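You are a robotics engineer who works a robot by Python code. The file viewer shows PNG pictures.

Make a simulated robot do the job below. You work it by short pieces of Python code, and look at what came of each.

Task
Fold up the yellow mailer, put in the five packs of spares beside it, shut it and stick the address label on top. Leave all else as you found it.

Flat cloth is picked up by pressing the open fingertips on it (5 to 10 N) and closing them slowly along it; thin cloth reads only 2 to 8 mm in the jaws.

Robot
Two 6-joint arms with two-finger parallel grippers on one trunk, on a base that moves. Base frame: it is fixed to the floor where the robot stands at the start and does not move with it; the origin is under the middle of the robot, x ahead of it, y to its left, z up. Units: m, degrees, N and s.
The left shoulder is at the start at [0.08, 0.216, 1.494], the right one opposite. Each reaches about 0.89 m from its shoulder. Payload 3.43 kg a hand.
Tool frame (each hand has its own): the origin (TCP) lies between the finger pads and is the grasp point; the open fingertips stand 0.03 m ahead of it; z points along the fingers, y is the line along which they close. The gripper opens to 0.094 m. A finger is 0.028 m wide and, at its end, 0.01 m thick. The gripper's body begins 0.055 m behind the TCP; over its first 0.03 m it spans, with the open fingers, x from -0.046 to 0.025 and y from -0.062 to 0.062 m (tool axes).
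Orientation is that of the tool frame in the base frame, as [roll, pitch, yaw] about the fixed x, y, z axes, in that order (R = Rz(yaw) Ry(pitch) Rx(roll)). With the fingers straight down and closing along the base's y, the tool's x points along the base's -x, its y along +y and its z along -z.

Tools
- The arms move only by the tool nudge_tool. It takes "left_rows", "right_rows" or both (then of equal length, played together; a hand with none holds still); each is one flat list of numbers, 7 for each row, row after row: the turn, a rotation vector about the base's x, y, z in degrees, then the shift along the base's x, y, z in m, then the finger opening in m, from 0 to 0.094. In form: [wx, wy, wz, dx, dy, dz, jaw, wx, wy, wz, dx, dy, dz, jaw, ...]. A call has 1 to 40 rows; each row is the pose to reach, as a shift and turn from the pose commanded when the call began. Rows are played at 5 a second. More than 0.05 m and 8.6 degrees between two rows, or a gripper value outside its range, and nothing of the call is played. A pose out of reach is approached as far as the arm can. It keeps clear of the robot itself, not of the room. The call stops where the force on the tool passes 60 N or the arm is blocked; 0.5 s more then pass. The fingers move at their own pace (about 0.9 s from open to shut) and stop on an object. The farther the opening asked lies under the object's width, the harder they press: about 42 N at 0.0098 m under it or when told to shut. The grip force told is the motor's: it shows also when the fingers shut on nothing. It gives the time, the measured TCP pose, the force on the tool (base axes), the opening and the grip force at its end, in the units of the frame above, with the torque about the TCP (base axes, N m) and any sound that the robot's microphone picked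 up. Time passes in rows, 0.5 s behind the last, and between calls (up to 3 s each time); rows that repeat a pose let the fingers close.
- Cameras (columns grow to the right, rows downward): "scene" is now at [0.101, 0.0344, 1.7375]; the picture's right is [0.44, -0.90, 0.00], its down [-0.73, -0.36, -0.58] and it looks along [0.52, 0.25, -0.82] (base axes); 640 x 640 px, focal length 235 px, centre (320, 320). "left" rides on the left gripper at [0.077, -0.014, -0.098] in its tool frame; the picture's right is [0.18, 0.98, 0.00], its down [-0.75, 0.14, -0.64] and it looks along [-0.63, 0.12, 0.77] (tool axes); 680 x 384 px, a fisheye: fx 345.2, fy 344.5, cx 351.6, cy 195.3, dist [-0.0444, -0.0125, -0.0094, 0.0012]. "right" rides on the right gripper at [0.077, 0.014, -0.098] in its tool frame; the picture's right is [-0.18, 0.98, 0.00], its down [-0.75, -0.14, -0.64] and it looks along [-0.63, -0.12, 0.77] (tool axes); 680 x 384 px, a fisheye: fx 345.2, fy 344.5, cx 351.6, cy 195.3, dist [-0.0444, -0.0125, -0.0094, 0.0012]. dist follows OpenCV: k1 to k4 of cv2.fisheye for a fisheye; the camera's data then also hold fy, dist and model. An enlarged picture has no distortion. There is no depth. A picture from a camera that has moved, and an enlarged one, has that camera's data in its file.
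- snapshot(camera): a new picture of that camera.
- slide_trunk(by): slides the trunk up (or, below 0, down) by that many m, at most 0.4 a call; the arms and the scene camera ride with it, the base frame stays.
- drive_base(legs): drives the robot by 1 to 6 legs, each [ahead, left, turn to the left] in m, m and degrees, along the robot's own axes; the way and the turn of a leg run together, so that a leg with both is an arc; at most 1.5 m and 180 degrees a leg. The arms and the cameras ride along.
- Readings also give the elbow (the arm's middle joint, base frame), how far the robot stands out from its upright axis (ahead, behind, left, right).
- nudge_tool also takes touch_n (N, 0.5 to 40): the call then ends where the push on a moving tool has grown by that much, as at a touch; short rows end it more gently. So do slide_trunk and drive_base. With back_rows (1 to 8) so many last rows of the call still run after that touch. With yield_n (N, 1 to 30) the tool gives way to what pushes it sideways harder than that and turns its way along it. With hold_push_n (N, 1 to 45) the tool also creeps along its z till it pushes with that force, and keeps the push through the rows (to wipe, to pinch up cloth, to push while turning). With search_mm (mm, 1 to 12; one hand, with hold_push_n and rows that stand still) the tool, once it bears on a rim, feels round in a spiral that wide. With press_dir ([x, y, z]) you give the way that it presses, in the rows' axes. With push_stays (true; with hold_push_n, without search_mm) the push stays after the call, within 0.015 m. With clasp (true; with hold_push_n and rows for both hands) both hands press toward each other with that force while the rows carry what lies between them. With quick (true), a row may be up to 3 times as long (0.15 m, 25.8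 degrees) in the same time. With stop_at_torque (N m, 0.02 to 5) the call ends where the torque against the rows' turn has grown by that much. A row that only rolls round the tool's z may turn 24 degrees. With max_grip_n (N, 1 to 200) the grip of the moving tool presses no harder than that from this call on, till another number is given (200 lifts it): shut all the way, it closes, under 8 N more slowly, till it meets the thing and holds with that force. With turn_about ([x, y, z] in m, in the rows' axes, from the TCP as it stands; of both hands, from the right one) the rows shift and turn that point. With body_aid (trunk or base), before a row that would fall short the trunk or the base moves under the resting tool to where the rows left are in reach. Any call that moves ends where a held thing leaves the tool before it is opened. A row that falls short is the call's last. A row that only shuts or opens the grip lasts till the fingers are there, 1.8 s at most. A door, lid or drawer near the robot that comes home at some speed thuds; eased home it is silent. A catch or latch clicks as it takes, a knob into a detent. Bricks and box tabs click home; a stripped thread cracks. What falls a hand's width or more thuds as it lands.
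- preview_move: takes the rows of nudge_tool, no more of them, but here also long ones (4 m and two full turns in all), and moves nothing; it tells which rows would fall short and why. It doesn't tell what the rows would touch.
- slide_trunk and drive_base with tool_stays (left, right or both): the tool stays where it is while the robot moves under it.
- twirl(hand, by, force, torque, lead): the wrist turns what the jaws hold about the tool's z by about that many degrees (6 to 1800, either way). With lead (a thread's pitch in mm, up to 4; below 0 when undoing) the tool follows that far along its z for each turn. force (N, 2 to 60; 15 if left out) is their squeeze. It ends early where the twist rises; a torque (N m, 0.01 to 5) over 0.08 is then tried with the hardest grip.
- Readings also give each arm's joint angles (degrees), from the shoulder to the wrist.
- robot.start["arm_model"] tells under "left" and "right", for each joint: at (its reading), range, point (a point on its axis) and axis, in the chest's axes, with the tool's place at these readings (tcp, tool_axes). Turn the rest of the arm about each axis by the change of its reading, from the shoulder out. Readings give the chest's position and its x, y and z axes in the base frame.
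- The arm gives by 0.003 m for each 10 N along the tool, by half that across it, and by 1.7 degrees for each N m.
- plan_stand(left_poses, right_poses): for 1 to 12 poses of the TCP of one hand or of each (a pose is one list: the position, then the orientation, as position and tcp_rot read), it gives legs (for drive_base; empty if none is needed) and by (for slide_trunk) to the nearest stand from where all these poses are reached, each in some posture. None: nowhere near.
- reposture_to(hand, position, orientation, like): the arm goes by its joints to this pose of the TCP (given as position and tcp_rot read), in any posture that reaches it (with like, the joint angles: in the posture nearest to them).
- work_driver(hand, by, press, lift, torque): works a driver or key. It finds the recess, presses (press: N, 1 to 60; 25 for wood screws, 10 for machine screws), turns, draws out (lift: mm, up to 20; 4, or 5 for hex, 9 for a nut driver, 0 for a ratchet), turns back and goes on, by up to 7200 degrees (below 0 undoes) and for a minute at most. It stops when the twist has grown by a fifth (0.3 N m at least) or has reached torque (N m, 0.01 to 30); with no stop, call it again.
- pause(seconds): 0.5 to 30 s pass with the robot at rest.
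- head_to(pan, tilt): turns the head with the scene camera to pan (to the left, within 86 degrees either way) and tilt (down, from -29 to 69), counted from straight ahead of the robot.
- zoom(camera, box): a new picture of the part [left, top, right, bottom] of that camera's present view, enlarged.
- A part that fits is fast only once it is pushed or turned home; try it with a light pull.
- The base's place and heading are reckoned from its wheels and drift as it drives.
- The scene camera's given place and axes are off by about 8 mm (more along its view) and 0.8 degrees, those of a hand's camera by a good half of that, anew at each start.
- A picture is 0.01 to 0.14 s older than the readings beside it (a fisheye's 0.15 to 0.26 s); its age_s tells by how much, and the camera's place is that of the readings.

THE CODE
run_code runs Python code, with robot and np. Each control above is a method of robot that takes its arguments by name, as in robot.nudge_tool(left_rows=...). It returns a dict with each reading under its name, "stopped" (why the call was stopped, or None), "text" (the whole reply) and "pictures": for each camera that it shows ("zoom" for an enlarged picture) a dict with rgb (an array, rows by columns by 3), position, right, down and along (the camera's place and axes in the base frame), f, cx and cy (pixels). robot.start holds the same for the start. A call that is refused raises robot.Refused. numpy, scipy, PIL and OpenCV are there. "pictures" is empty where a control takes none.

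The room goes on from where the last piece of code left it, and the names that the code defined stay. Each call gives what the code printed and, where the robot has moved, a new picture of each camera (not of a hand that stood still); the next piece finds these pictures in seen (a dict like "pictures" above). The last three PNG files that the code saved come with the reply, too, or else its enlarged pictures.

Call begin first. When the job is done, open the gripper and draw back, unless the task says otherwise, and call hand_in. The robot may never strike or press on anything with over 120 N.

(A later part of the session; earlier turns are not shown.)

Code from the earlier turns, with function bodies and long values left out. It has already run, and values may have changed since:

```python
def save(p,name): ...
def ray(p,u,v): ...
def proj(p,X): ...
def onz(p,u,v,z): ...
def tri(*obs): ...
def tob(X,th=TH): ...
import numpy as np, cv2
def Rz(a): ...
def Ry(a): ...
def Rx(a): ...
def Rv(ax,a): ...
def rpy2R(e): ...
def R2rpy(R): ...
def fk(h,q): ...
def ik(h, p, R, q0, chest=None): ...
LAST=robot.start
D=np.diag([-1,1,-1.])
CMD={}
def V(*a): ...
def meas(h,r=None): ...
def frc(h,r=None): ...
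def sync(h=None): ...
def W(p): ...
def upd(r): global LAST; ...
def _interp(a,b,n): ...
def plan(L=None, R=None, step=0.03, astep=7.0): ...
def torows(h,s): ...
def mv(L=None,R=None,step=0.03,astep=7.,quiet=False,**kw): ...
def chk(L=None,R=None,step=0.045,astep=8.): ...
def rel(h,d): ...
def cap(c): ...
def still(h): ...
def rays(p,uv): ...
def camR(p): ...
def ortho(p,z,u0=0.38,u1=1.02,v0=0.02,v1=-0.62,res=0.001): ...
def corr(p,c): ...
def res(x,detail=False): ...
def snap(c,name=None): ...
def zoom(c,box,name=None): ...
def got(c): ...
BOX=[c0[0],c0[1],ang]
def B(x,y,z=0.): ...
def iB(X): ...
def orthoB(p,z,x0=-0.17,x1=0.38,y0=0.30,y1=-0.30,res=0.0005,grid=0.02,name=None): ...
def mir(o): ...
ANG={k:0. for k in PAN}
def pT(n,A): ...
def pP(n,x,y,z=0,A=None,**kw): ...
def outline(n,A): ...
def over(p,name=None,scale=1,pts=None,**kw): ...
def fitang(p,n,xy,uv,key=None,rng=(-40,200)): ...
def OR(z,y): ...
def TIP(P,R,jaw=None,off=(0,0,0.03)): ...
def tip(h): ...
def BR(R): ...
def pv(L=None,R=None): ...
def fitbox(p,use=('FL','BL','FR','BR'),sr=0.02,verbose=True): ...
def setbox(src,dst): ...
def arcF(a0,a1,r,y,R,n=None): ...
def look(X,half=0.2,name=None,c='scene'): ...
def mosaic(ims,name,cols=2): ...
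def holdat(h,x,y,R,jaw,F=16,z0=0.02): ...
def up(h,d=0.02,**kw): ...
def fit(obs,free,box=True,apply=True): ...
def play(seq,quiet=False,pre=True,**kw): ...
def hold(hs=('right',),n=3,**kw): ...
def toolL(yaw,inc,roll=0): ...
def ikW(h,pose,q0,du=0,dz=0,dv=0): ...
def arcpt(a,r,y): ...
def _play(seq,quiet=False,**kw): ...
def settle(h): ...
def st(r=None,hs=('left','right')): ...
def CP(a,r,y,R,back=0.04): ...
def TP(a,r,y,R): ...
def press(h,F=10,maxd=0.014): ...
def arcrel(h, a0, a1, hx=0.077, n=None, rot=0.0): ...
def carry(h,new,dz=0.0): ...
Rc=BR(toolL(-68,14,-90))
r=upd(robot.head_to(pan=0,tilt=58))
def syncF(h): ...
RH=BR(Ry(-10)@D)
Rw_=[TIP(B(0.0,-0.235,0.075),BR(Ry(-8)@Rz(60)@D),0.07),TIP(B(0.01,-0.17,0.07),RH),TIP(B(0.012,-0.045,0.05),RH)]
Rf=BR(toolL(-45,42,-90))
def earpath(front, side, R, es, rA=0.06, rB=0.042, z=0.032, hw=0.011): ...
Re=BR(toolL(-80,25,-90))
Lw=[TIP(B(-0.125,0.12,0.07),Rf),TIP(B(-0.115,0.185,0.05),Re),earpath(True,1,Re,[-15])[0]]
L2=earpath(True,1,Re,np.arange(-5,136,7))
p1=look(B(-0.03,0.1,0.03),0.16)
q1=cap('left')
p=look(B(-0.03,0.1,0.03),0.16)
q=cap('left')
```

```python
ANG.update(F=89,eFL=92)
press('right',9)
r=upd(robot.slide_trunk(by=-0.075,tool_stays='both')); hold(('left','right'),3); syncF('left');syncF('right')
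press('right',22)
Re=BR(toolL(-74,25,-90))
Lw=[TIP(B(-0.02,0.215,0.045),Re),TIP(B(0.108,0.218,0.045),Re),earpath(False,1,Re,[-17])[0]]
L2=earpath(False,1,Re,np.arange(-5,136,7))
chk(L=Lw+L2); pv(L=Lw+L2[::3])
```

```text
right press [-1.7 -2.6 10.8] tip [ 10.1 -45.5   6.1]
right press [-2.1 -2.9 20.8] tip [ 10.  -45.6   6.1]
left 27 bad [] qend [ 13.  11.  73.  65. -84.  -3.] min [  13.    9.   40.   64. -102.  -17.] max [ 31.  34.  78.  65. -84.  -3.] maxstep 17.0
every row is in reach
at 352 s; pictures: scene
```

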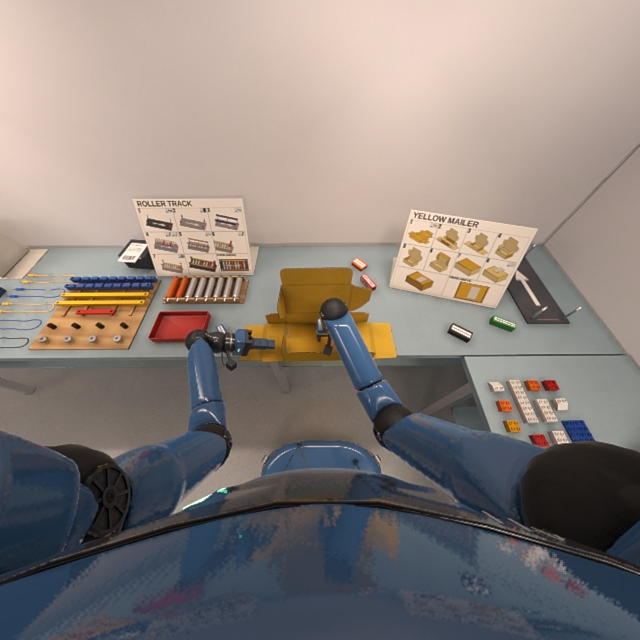

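```python
Lw=[TIP(B(-0.02,0.18,0.06),Re),TIP(B(0.02,0.212,0.06),Re),TIP(B(0.108,0.215,0.06),Re),earpath(False,1,Re,[-17],z=0.036)[0]]
L2=earpath(False,1,Re,np.arange(-5,136,7),z=0.034)
mv(L=Lw,step=0.012)
mv(L=L2,step=0.004)
p1=look(B(0.03,0.1,0.03),0.16);q1=cap('left')
mv(L=earpath(False,1,Re,[125,115,105,95])+[TIP(B(0.024,0.15,0.036),Re)],step=0.006)
p=look(B(0.03,0.1,0.03),0.16);q=cap('left');mosaic([over(p1,eBL=135),over(q1,eBL=135),over(p,eBL=90),over(q,eBL=90)],'a.png')
```

```text
L tipB [108.1 178.5  35.4] z [ 0.26 -0.87 -0.42] y [-0.12  0.4  -0.91] F [-0.  -0.5  0.6] gap 0.0002 g 29.4 q [ 20  30  44  65 -87 -15]
L tipB [36.8 94.9 34.7] z [ 0.26 -0.87 -0.42] y [-0.11  0.41 -0.91] F [3.  3.  0.6] gap 0.0002 g 29.1 q [ 13  11  74  65 -84  -3]
L tipB [ 24.8 151.   36.6] z [ 0.25 -0.87 -0.42] y [-0.11  0.4  -0.91] F [-0.4  0.1 -0.9] gap 0.0002 g 29.1 q [ 20  12  73  65 -91  -6]
at 370 s; pictures: scene, left, a.png
```

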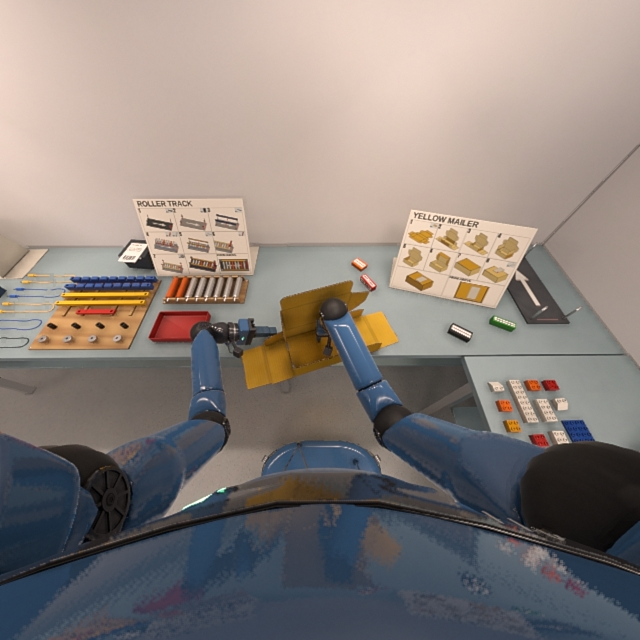

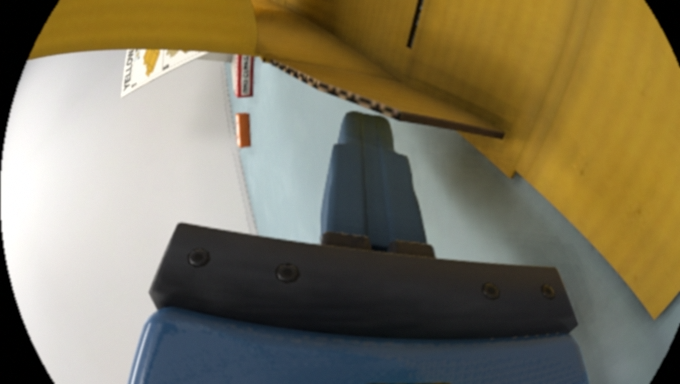

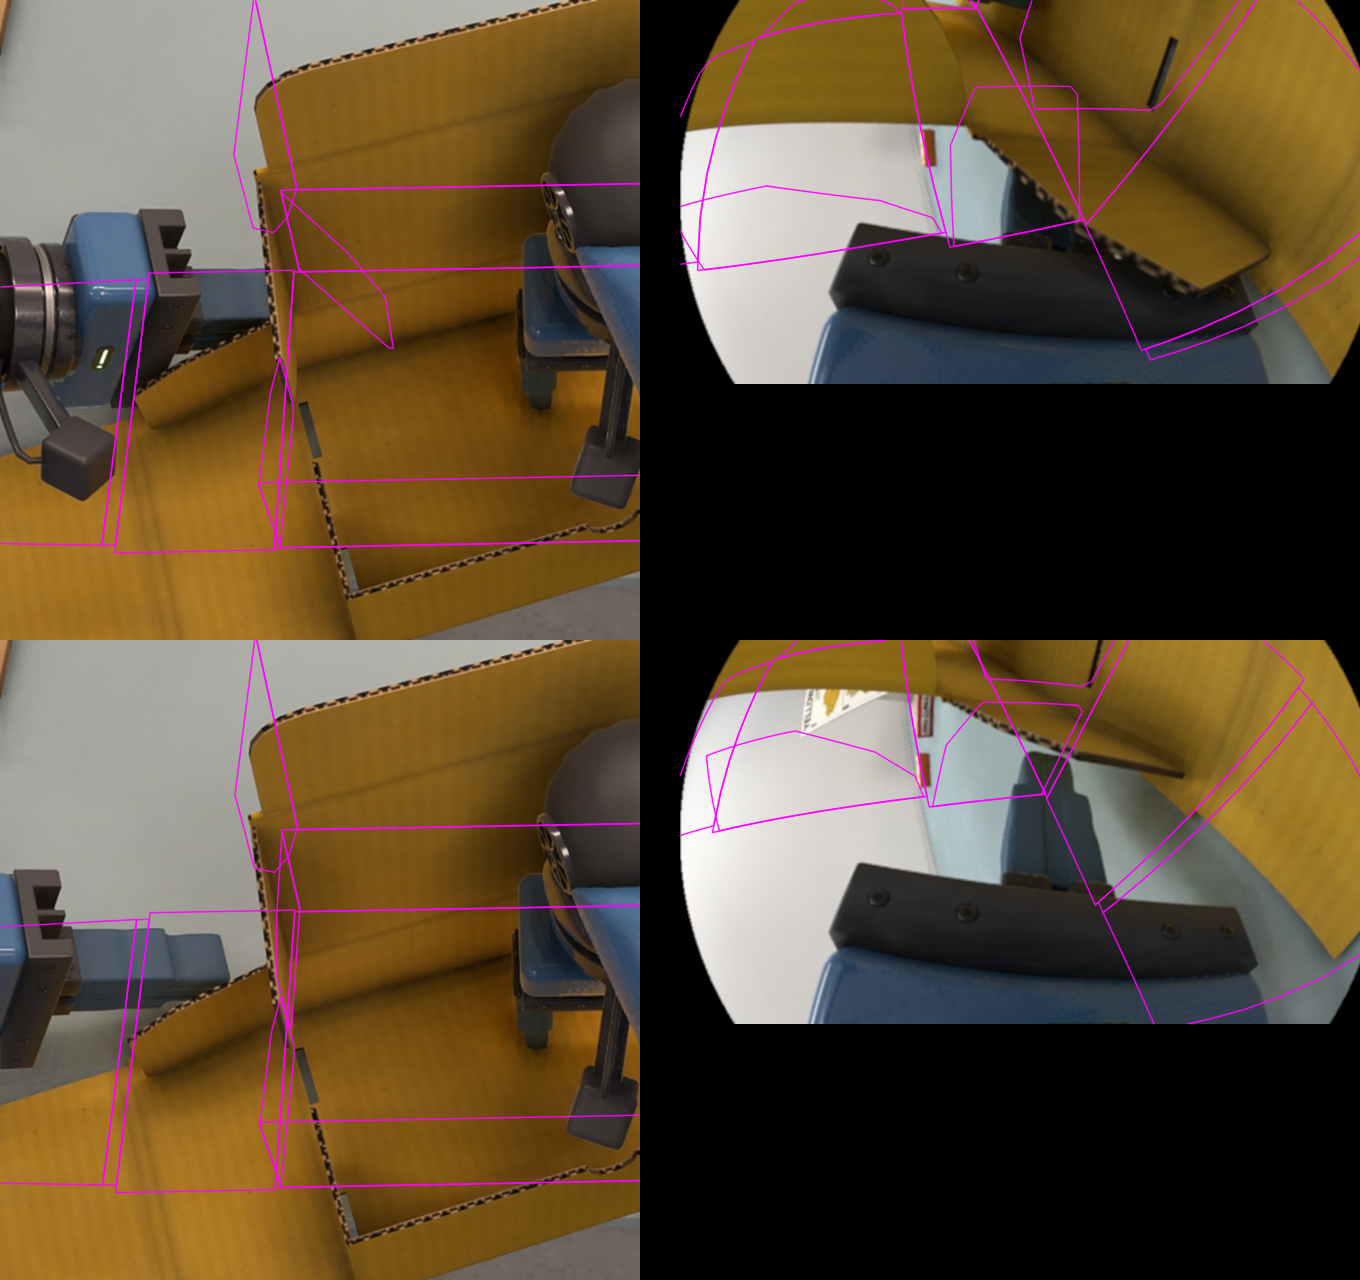

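```python
st()
p=look(B(0.0,0.0,0.03),0.32);p2=look(B(0.02,0.15,0.02),0.09);q2=zoom('left',[380,70,560,250])
mosaic([p['rgb'],p2['rgb'],q2['rgb'],cap('right')['rgb']],'a.png')
```

```text
L tipB [ 24.8 151.   36.6] z [ 0.25 -0.87 -0.42] y [-0.11  0.4  -0.91] F [-0.4  0.1 -0.9] gap 0.0002 g 29.1 q [ 20  12  73  65 -91  -6]
R tipB [  8.1 -45.1   6.2] z [ 0.17  0.   -0.99] y [-0.02  1.   -0.  ] F [-7.  -1.3 21.6] gap 0.0707 g 0.9 q [-24  14  88  -4 -94  22]
at 370 s; pictures: a.png
```

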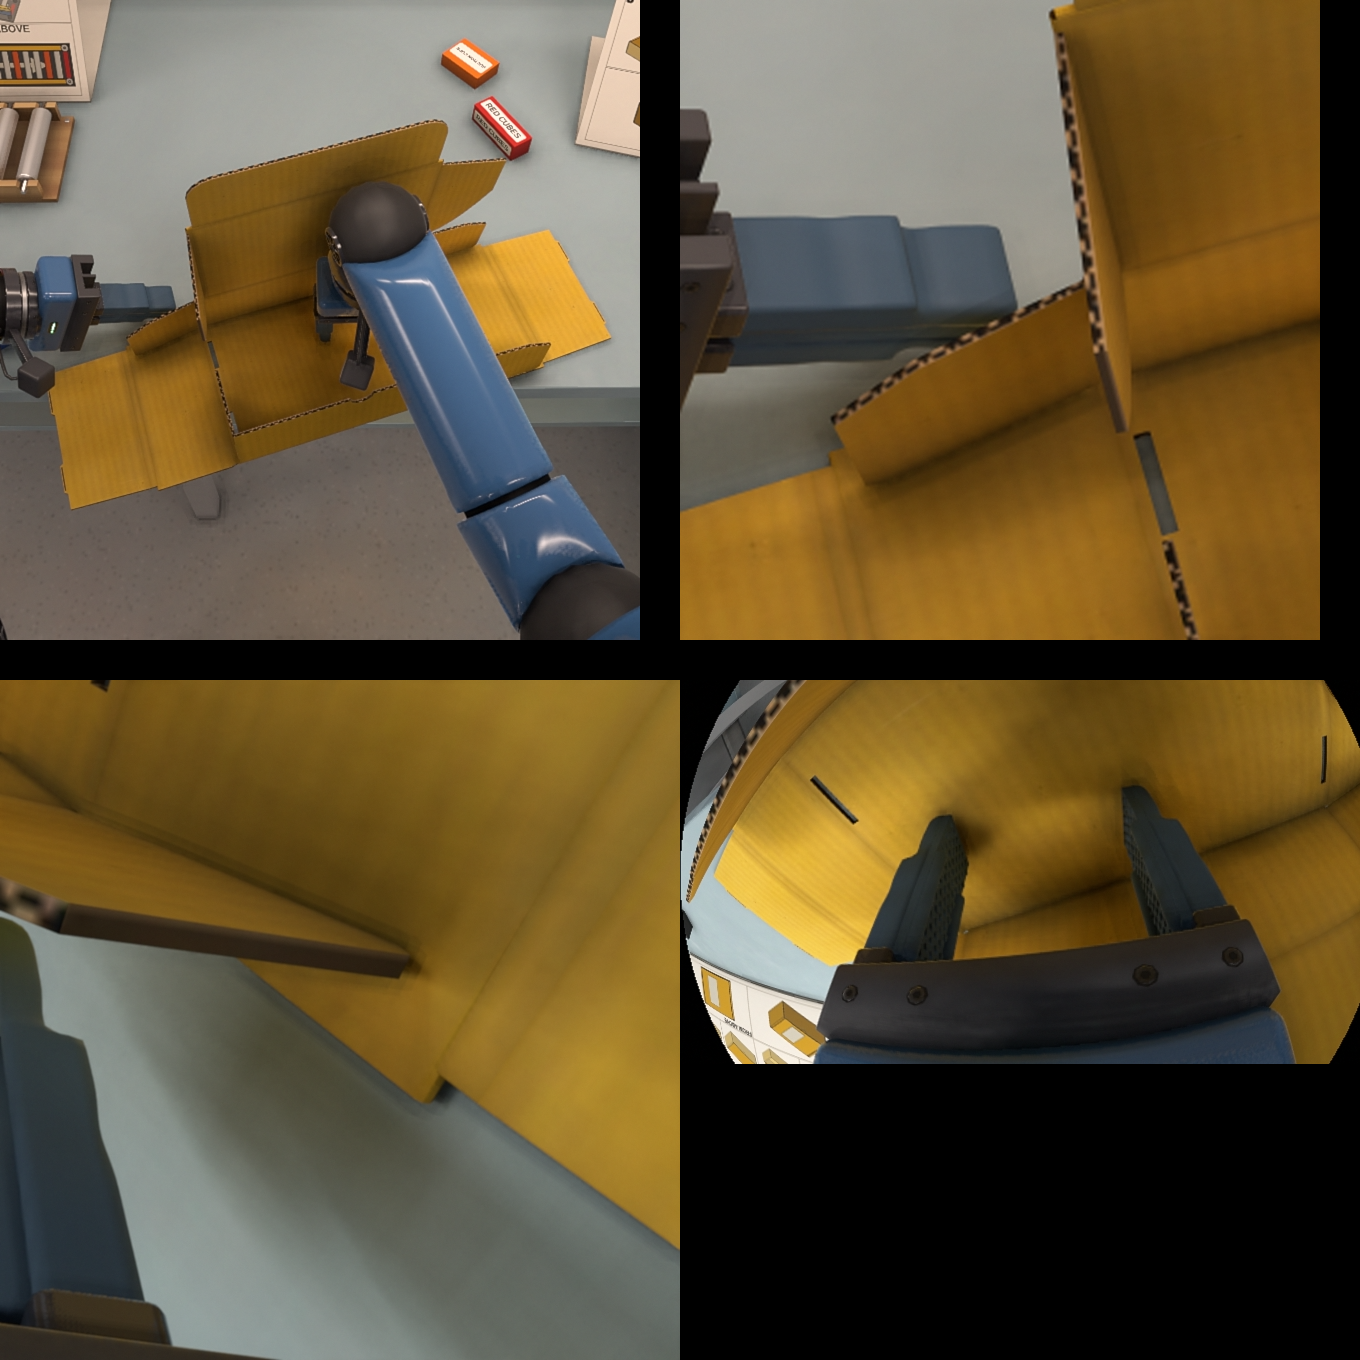

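```python
qr=cap('right')
BOX[2]=17;ANG.update(Bk=95,lid=0,eBL=15)
fit([(p,'floor',(40.5,114.2),(213,354)),(p2,'floor',(40.5,114.2),(476,483)),(p,'floor',(71,-276),(549,230)),(p,'floor',(-71,-276),(611,338)),(p,'floor',(-71,276),(70,509)),(p,'floor',(71,276),(51,372)),(qr,'floor',(-40.5,-114.2),(154,120)),
 (p,'lid',(272,-176),(505,160)),(p,'Bk',(134,-190),(486,223)),(p2,'eBL',(134,190),(153,418)),(p,'F',(-152,118),(235,434)),(p,'F',(-133,-190),(550,345))],['Bk','lid','eBL','F'])
st(); print(LAST['right_moment'])
over(p,'a.png');
```

```text
BOX [ 0.5293 -0.305  17.4113] {'Bk': 97.5, 'lid': 3.3, 'eBL': 11.2, 'F': 88.5} res [0.8 0.7 1.5 1.9 0.5 3.4 2.2 2.1 0.4 0.1 2.9 0.8]
L tipB [ 94.2 141.6  36.6] z [ 0.25 -0.87 -0.42] y [-0.11  0.4  -0.91] F [-0.4  0.1 -0.9] gap 0.0002 g 29.1 q [ 20  12  73  65 -91  -6]
R tipB [ 20.5 -40.9   6.2] z [ 0.17  0.   -0.99] y [-0.02  1.   -0.  ] F [-7.  -1.3 21.6] gap 0.0707 g 0.9 q [-24  14  88  -4 -94  22]
[-0.17, 0.37, 0.28]
at 370 s; pictures: a.png
```

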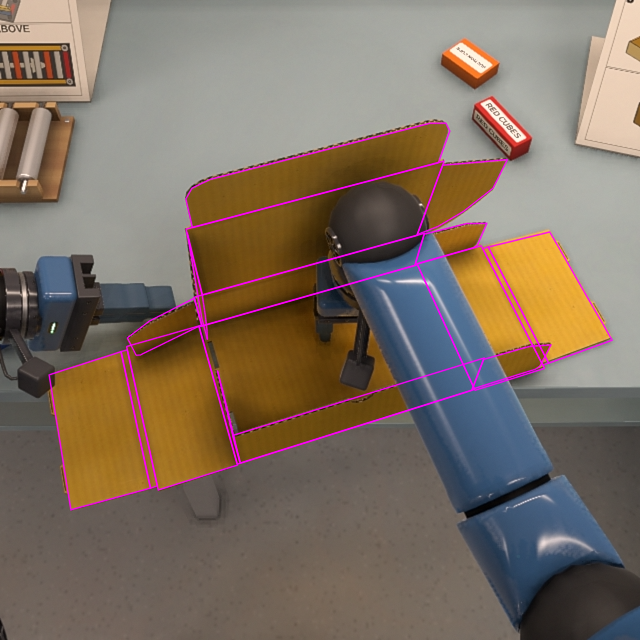

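```python
up('right',0.02)
RH=BR(Ry(-10)@D)
holdat('right',0.008,-0.022,RH,0.088,F=32,z0=0.018)
Re=BR(toolL(-85,32,-90))
def earpath2(front,side,R,es,z0=0.019,z1=0.026,**kw):
    return [earpath(front,side,R,[e],z=z0+(z1-z0)*min(max(e-10,0)/50,1),**kw)[0] for e in es]
Lw=[TIP(B(0.108,0.165,0.04),Re),earpath2(False,1,Re,[-8])[0]]
L2=earpath2(False,1,Re,np.arange(0,56,6))
chk(L=Lw+L2)
mv(L=Lw,step=0.008)
mv(L=L2,step=0.003);st(hs=['right'])
p=look(B(0.03,0.1,0.03),0.16);q=cap('left');mosaic([over(p,eBL=54,Bk=92),over(q,eBL=54,Bk=92)],'a.png')
```

```text
press: too deep
right press [-2.7 -3.5 22.9] tip [  8.8 -23.1   6.9]
left 13 bad [] qend [ 22.  -1.  91.  58. -89.   1.] min [ 21.  -1.  77.  58. -91.  -3.] max [ 25.  11.  91.  61. -89.   1.] maxstep 4.0
L tipB [ 99.2 182.   19. ] z [ 0.32 -0.79 -0.52] y [-0.2   0.48 -0.85] F [-0.8  0.3  0.6] gap 0.0002 g 29.7 q [ 24  10  78  58 -90  -3]
L tipB [ 42.5 158.3  24.4] z [ 0.33 -0.79 -0.53] y [-0.2   0.49 -0.85] F [1.2 2.2 0.5] gap 0.0002 g 29.0 q [ 22   0  91  58 -89   1]
R tipB [  6.8 -21.1   6.6] z [ 0.17  0.05 -0.98] y [-0.31  0.95 -0.  ] F [-4.4 -1.3 23. ] gap 0.0879 g 0.0 q [-25  12  92  -1 -94   7]
at 386 s; pictures: scene, right, left, a.png
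```

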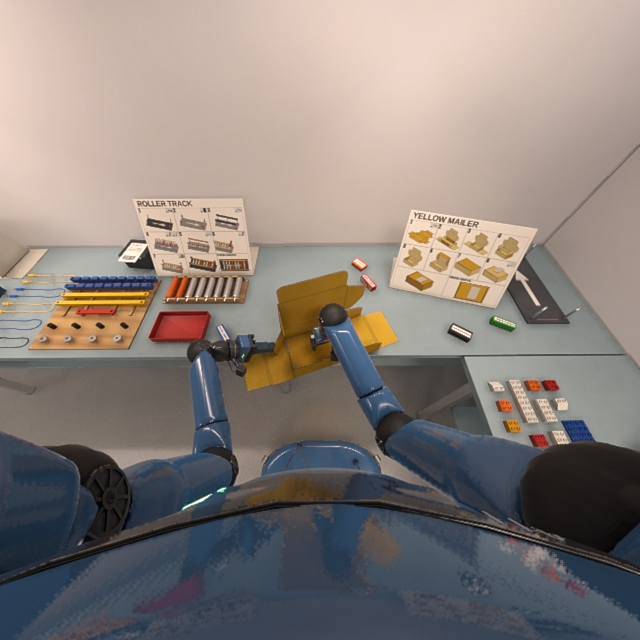

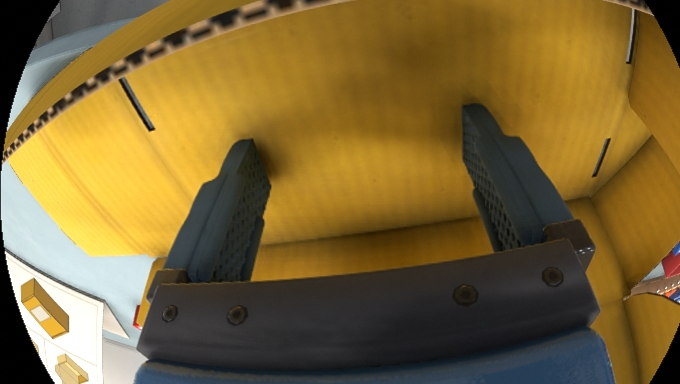

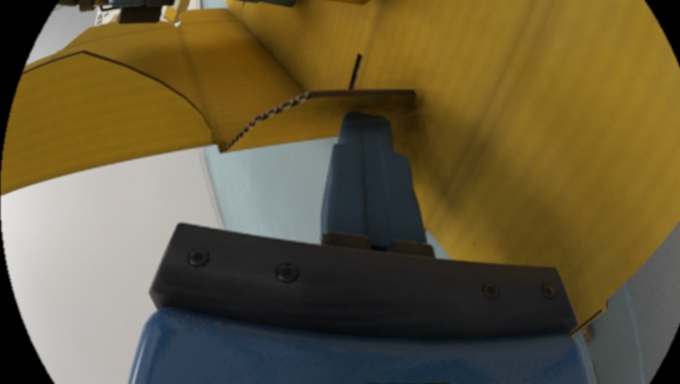

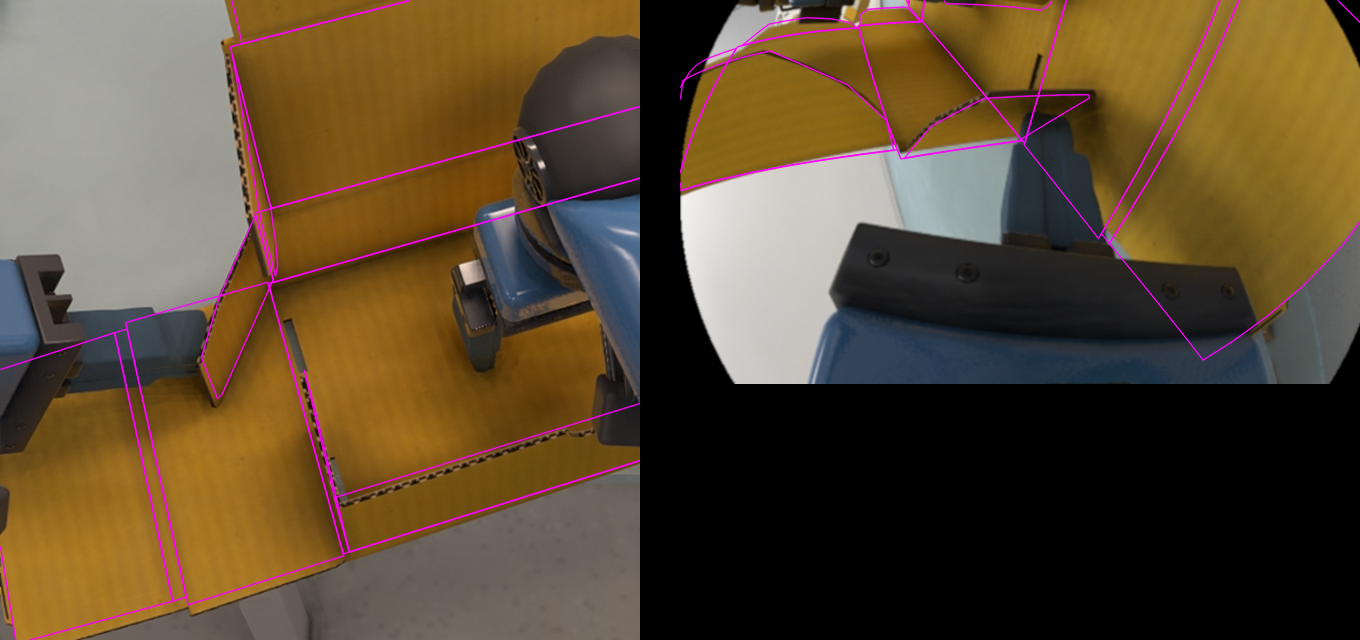

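```python
BOX[:2]=B(-0.002,0,0)[:2]
mv(L=earpath2(False,1,Re,np.arange(60,137,6),z1=0.024),step=0.003)
p1=look(B(0.03,0.1,0.03),0.16);q1=cap('left')
mv(L=earpath2(False,1,Re,[125,115,105,95])+[TIP(B(0.024,0.15,0.03),Re)],step=0.006)
p=look(B(0.03,0.1,0.03),0.16);q=cap('left');mosaic([over(p1,eBL=135,Bk=91),over(q1,eBL=135,Bk=91),over(p,eBL=90,Bk=91),over(q,eBL=90,Bk=91)],'a.png')
```

```text
L tipB [34.7 95.  23.2] z [ 0.33 -0.79 -0.53] y [-0.2   0.49 -0.85] F [-1.3  2.7 -0.2] gap 0.0002 g 29.7 q [ 11  -2  92  58 -80   7]
L tipB [ 24.6 148.2  29.1] z [ 0.33 -0.79 -0.52] y [-0.2   0.48 -0.85] F [-0.5  0.3  0.3] gap 0.0002 g 29.0 q [ 20  -4  95  58 -89   3]
at 396 s; pictures: scene, left, a.png
```

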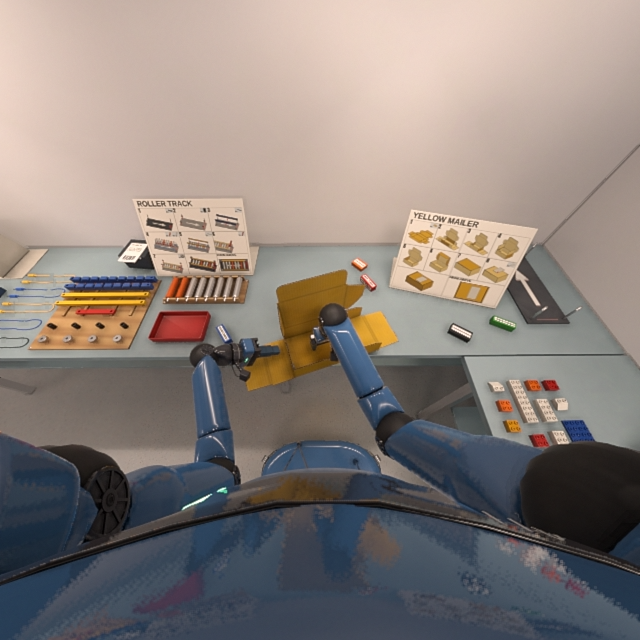

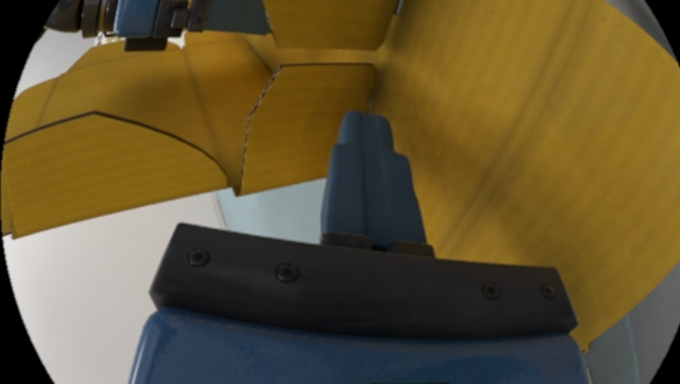

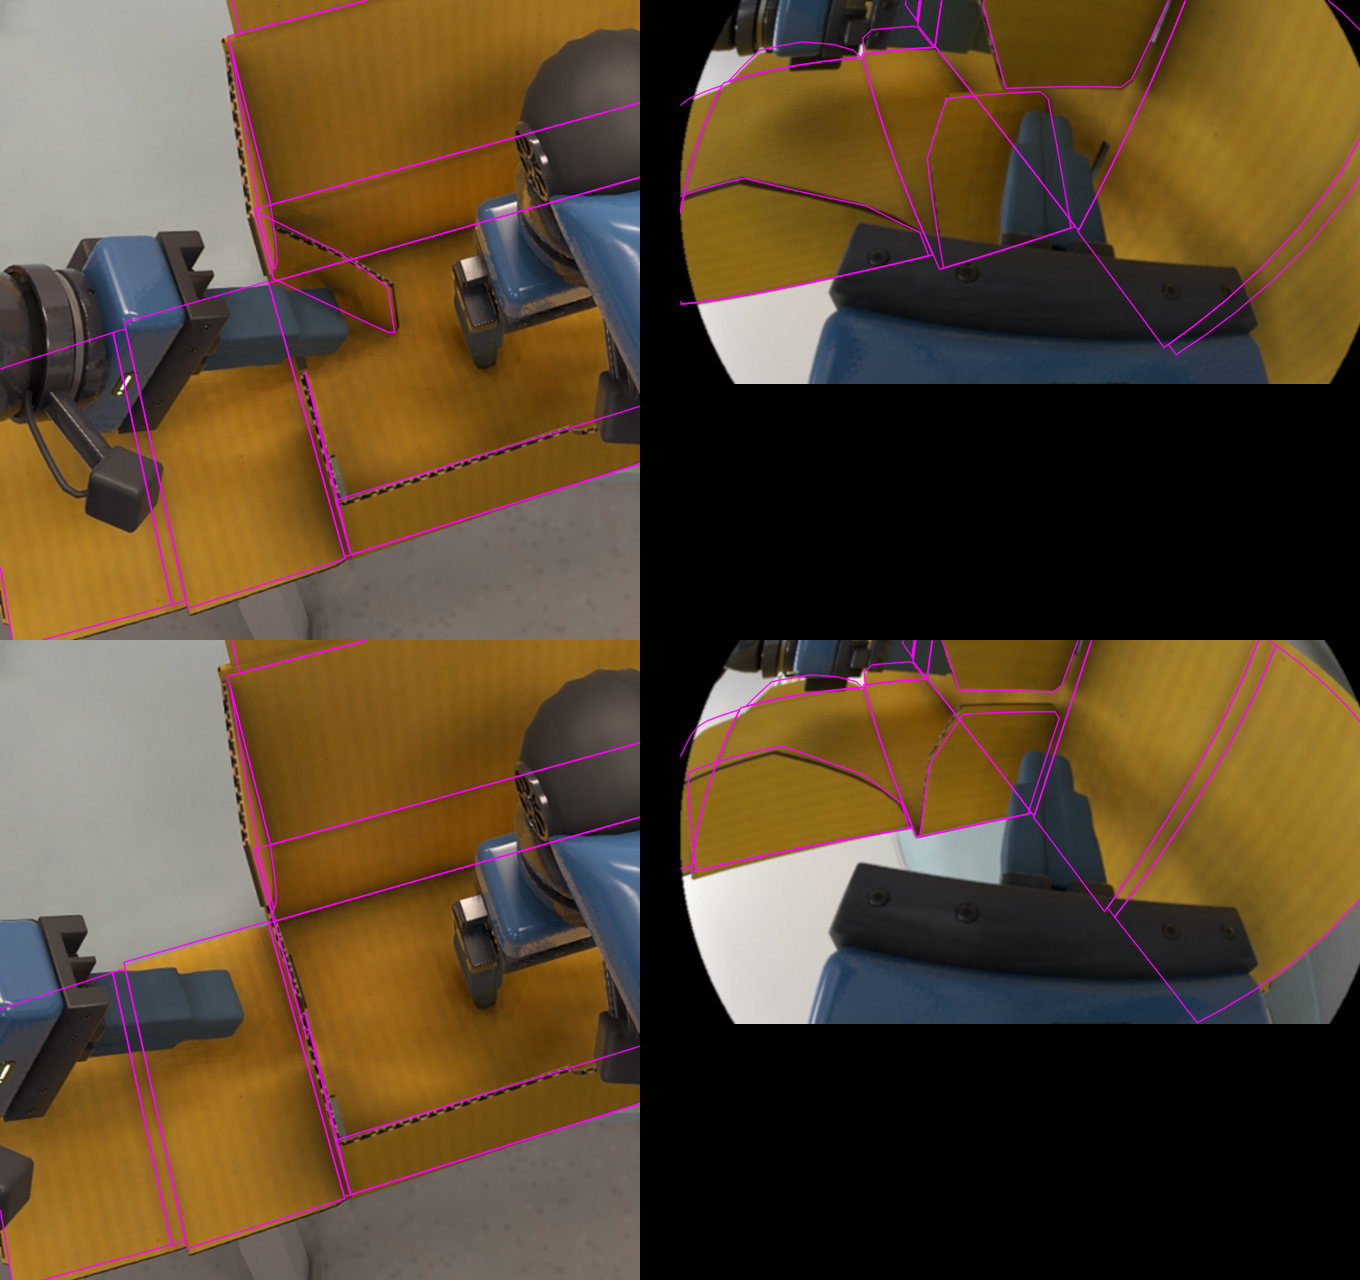

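```python
ANG.update(Bk=90,lid=1,eBL=91,F=88.5)
mv(L=[TIP(B(0.02,0.19,0.06),Re),TIP(B(0.03,0.22,0.13),BR(toolL(-75,45,-90)))],step=0.02)
up('right',0.03)
r=upd(robot.slide_trunk(by=0.08,tool_stays='both')); hold(('left','right'),3); sync()
p=look(B(0.0,0.0,0.03),0.32);over(p,'a.png')
Rg=BR(Rz(90)@D)
xw=-0.078
Rw_=[TIP(B(0.0,-0.03,0.10),BR(Ry(-12)@D)),TIP(B(xw,-0.04,0.10),BR(Ry(-10)@Rz(90)@D),0.05),TIP(B(xw,-0.04,0.03),Rg,0.05)]
chk(R=Rw_);pv(R=Rw_)
```

```text
L tipB [ 31.5 221.1 129. ] z [ 0.39 -0.6  -0.7 ] y [-0.38  0.59 -0.71] F [-0.2 -1.  -0.3] gap 0.0002 g 29.6 q [  26   -3  121   47 -104   24]
right 16 bad [] qend [-24.   3.  93.   0. -97. -84.] min [-25.  -2.  90.  -1. -99. -84.] max [-24.  10. 111.   0. -89.   7.] maxstep 9.0
every row is in reach
at 402 s; pictures: scene, right, left, a.png
```

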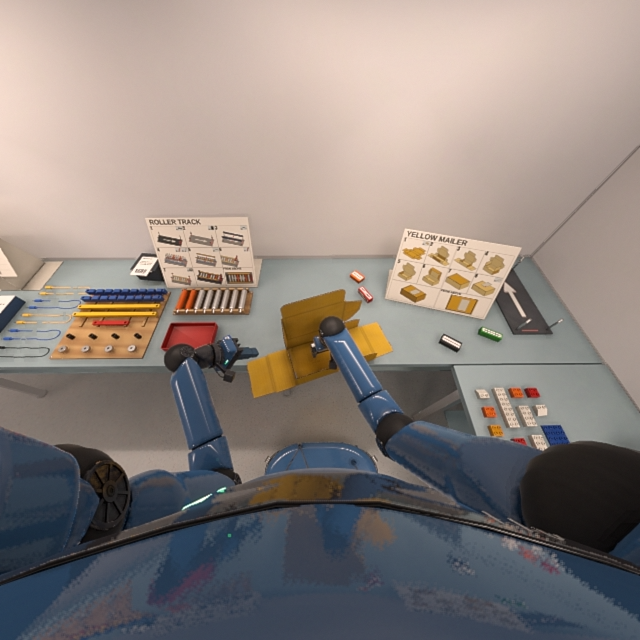

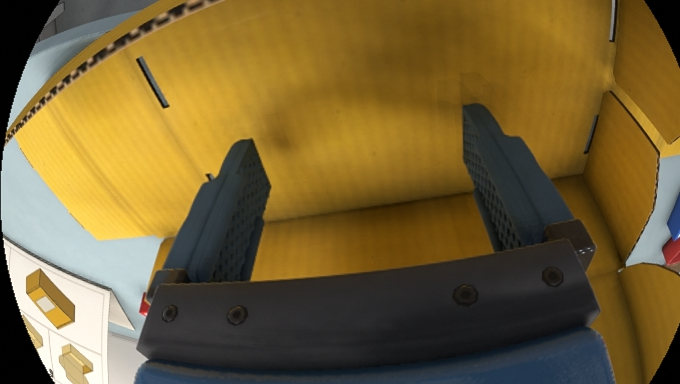

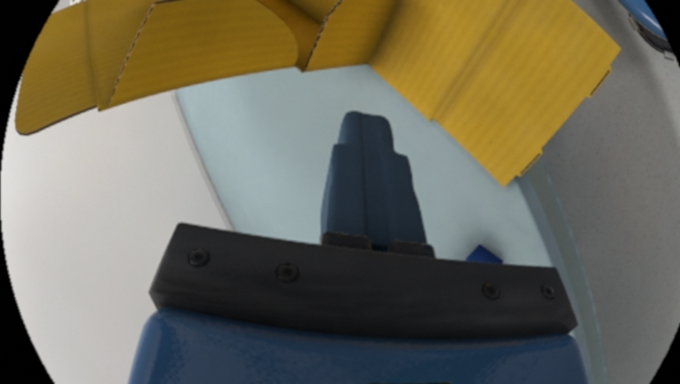

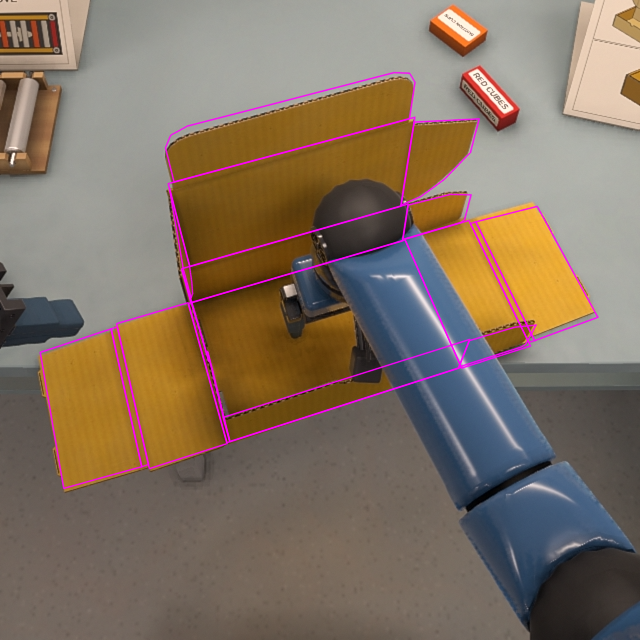

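```python
mv(R=Rw_,step=0.02,quiet=True)
mv(R=(None,None,0.0),max_grip_n=25,quiet=True);hold(('right',),5);st(hs=['right'])
new=[0.540,-0.29,-10.]
mv(R=carry('right',new,0.001),step=0.004,astep=1.5); BOX[:]=new
mv(R=(None,None,0.05),quiet=True);hold(('right',),3)
mv(R=[TIP(B(-0.08,-0.04,0.10),BR(Ry(-10)@Rz(90)@D)),TIP(B(-0.10,-0.24,0.11),BR(Rx(25)@Ry(-12)@Rz(90)@D),0.0)],step=0.02)
p=look(B(0.0,0.0,0.03),0.32);over(p,'a.png');
```

```text
R tipB [-78.8 -39.9  31. ] z [ 0. -0. -1.] y [-0.96 -0.3   0.  ] F [0.7 0.  0.4] gap 0.0071 g 25.3 q [-24   3  93   0 -97 -84]
R tipB [-71.5  11.9  31. ] z [-0. -0. -1.] y [-0.99  0.17  0.  ] F [-0.4 -0.5  0.3] gap 0.0071 g 25.9 q [-31   6  90   0 -96 -49]
R tipB [-101.4 -239.8  108.9] z [ 0.28  0.37 -0.89] y [-0.95  0.25 -0.19] F [ 0.3 -0.7 -0.6] gap 0.0 g 33.2 q [ 20 -19 125  27 -96 -93]
at 419 s; pictures: scene, right, a.png
```

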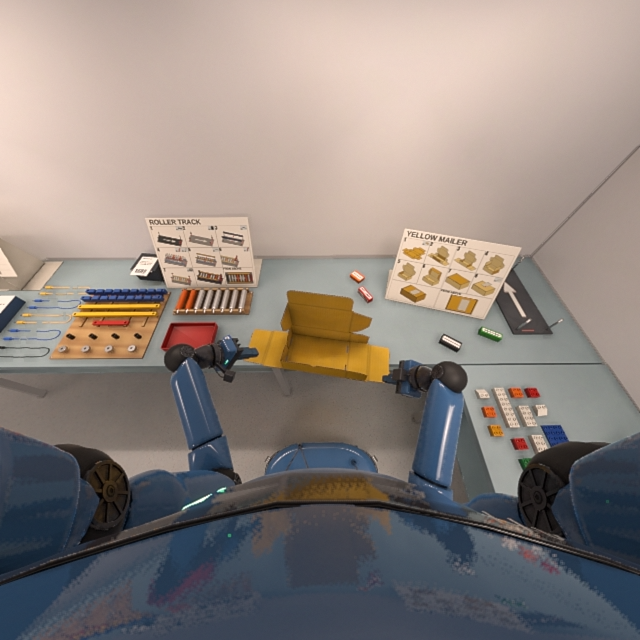

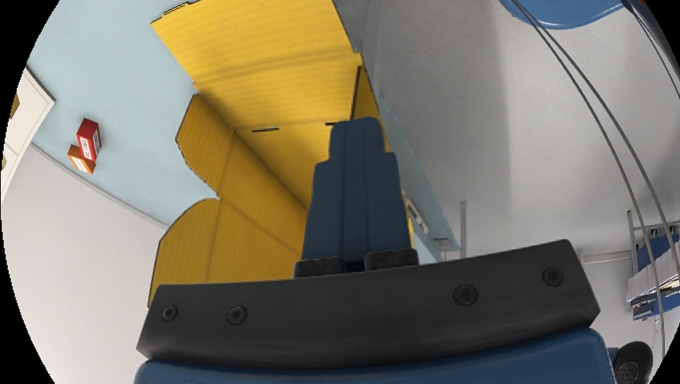

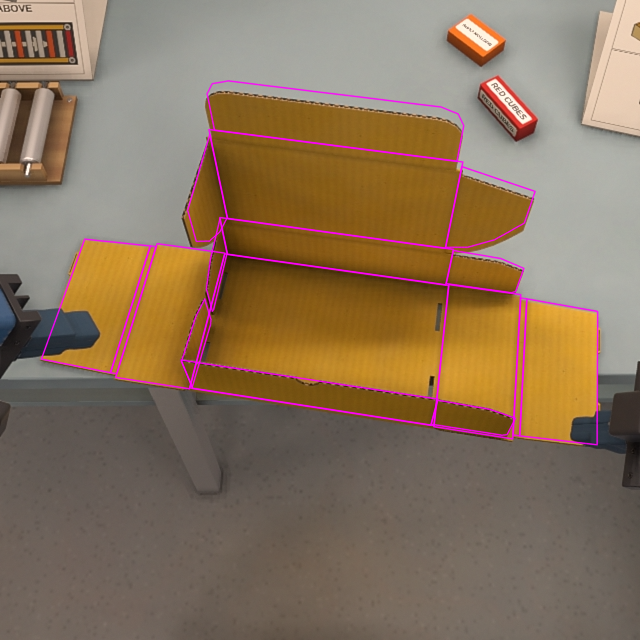

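```python
ANG.update(Bk=92,lid=2,F=89)
fit([(p,'floor',(40.5,-114.2),(438,316)),(p,'floor',(71,-276),(597,312)),(p,'floor',(-71,-276),(597,445)),(p,'floor',(-71,276),(42,363)),(p,'floor',(71,276),(84,240)),
 (p,'lid',(272,-176),(532,197)),(p,'Bk',(134,-190),(522,270)),(p,'F',(-152,118),(184,360)),(p,'F',(-133,-190),(512,420))],['Bk','lid','F'])
RH=BR(Ry(-10)@D)
Lw=[TIP(B(-0.05,0.17,0.11),BR(Ry(-20)@Rx(-15)@D)),TIP(B(-0.04,0.035,0.10),RH,0.088),TIP(B(0.005,0.03,0.05),RH)]
chk(L=Lw);mv(L=Lw,step=0.02)
def holdat(h,x,y,R,jaw,F=16,z0=0.02):
    K=h[0].upper()
    mv(**{K:TIP(B(x,y,z0),R,jaw)},quiet=True)
    r=mv(**{K:TIP(B(x,y,-0.005),R)},step=0.002,touch_n=7,quiet=True)
    hold((h,),2);syncF(h)
    press(h,F,maxd=0.02)
holdat('left',0.005,0.03,RH,0.088,F=30)
ReR=BR(toolL(85,32,90))
Rw_=[TIP(B(-0.12,-0.20,0.06),ReR),earpath2(True,-1,ReR,[-15])[0]]
R2=earpath2(True,-1,ReR,np.arange(-6,137,6),z1=0.024)
chk(R=Rw_+R2);pv(R=Rw_+R2[::3])
```

```text
BOX [ 0.5381 -0.2896 -9.8302] {'Bk': 91.1, 'lid': 1.6, 'F': 89.5} res [0.4 0.1 0.5 2.6 1.1 1.9 1.  3.6 3.7]
left 13 bad [] qend [-23.  11.  87.  -2. -88.  14.] min [-24.  -6.  87.  -3. -99. -16.] max [ 24.  11. 111.  42. -88.  14.] maxstep 9.0
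L tipB [ 4.6 30.1 50.1] z [ 0.17 -0.03 -0.99] y [ 0.17  0.99 -0.  ] F [-0.4 -0.8 -0.7] gap 0.0887 g 0.0 q [-23  11  87  -2 -88  14]
left press [-2.8  3.9 28.9] tip [ 5.5 30.   5.4]
right 39 bad [] qend [  9.  -1.  77.  60. -78. -10.] min [   9.  -18.   75.   28. -104.  -86.] max [ 33.   1. 122.  60. -78. -10.] maxstep 6.0
every row is in reach
at 434 s; pictures: scene, left
```

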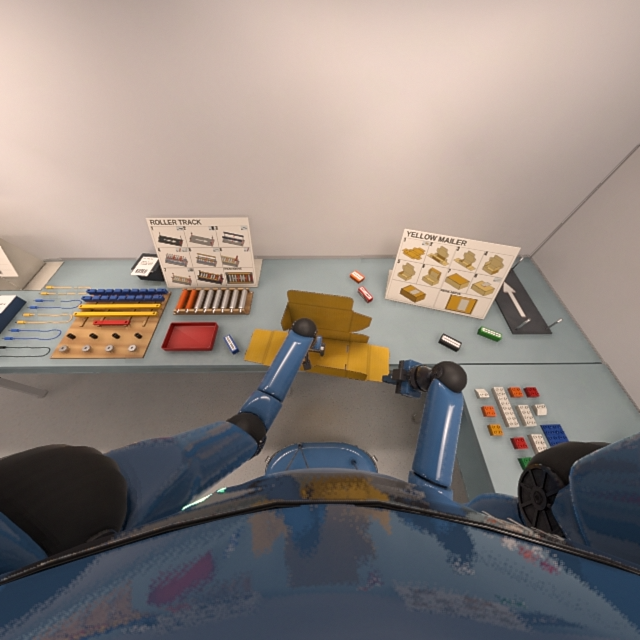

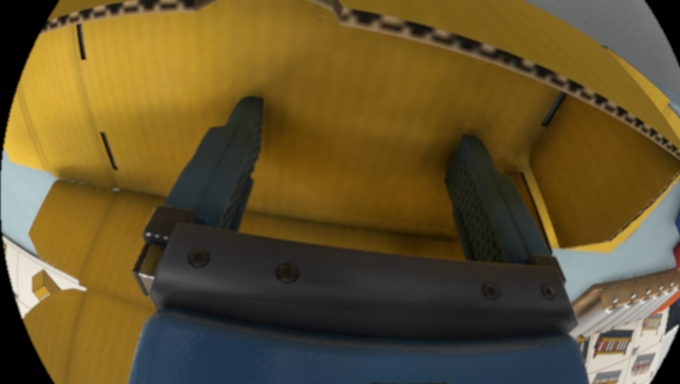

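```python
mv(R=Rw_,step=0.012)
mv(R=R2,step=0.003)
p1=look(B(-0.02,-0.1,0.03),0.17);q1=cap('right')
mv(R=earpath2(True,-1,ReR,[125,115,105,95])+[TIP(B(-0.024,-0.15,0.03),ReR)],step=0.006)
p=look(B(-0.02,-0.1,0.03),0.17);q=cap('right');mosaic([over(p1,eFR=135),over(q1,eFR=135),over(p,eFR=90),over(q,eFR=90)],'a.png')
```

```text
R tipB [-104.7 -178.9   20. ] z [ 0.22  0.82 -0.53] y [0.13 0.52 0.85] F [ 0.2  0.1 -0.1] gap 0.0 g 32.6 q [ 27 -11  86  56 -92 -20]
R tipB [-35.2 -96.2  25.8] z [ 0.22  0.82 -0.53] y [0.13 0.52 0.85] F [ 0.6 -1.5  0.1] gap 0.0 g 32.6 q [  9  -2  78  59 -78  -9]
R tipB [ -24.4 -150.1   29.9] z [ 0.22  0.82 -0.53] y [0.13 0.52 0.85] F [ 0.4 -0.3  0.1] gap 0.0 g 32.3 q [ 18   0  76  58 -86 -13]
at 455 s; pictures: scene, right, a.png
```

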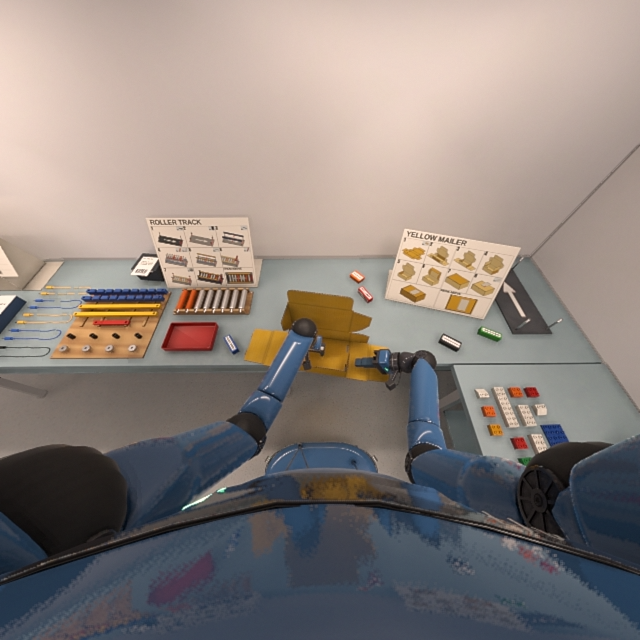

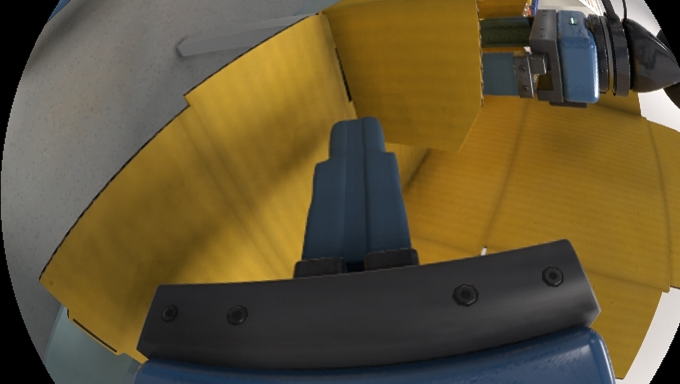

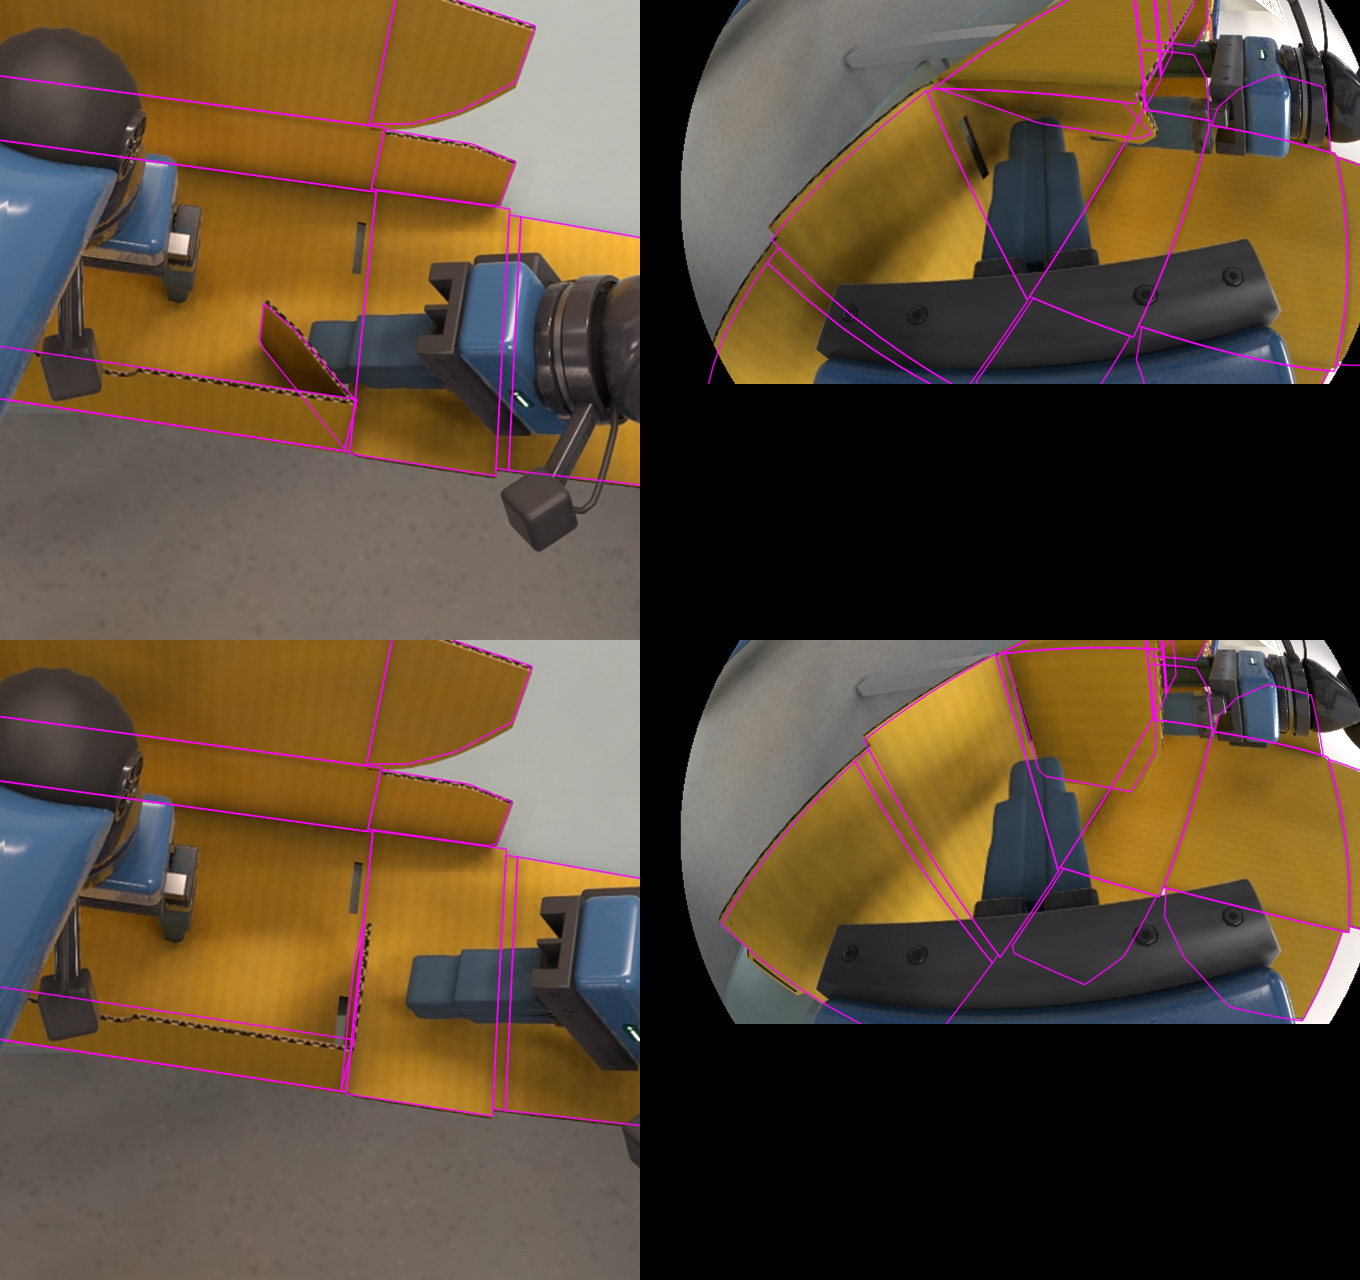

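```python
mv(R=earpath2(True,-1,ReR,np.arange(91,146,6),z1=0.022),step=0.004,quiet=True)
mv(R=earpath2(True,-1,ReR,[135,125,115,105,95])+[TIP(B(-0.024,-0.15,0.03),ReR)],step=0.006,quiet=True)
ReB=BR(toolL(80,32,90))
Rw_=[TIP(B(0.0,-0.213,0.035),ReB),TIP(B(0.108,-0.215,0.035),ReB),earpath2(False,-1,ReB,[-15])[0]]
R2=earpath2(False,-1,ReB,np.arange(-6,50,6),z0=0.018,z1=0.026)
chk(R=Rw_+R2)
mv(R=Rw_,step=0.012)
mv(R=R2,step=0.003)
p=look(B(0.02,-0.1,0.03),0.17);q=cap('right');mosaic([over(p,eFR=92,eBR=48),over(q,eFR=92,eBR=48)],'a.png')
```

```text
right 16 bad [] qend [ 19.  10.  63.  59. -81. -14.] min [ 19.   2.  41.  57. -90. -21.] max [ 28.  25.  75.  60. -77. -14.] maxstep 13.0
R tipB [ 104.3 -178.6   19.9] z [ 0.29  0.8  -0.53] y [0.17 0.5  0.85] F [0.4 0.  0.6] gap 0.0 g 32.6 q [ 20  24  41  60 -77 -22]
R tipB [  43.3 -162.1   24.2] z [ 0.29  0.8  -0.53] y [0.17 0.5  0.85] F [ 2.  -0.9 -0.6] gap 0.0 g 33.0 q [ 19  10  63  59 -81 -14]
at 475 s; pictures: scene, right, a.png
```

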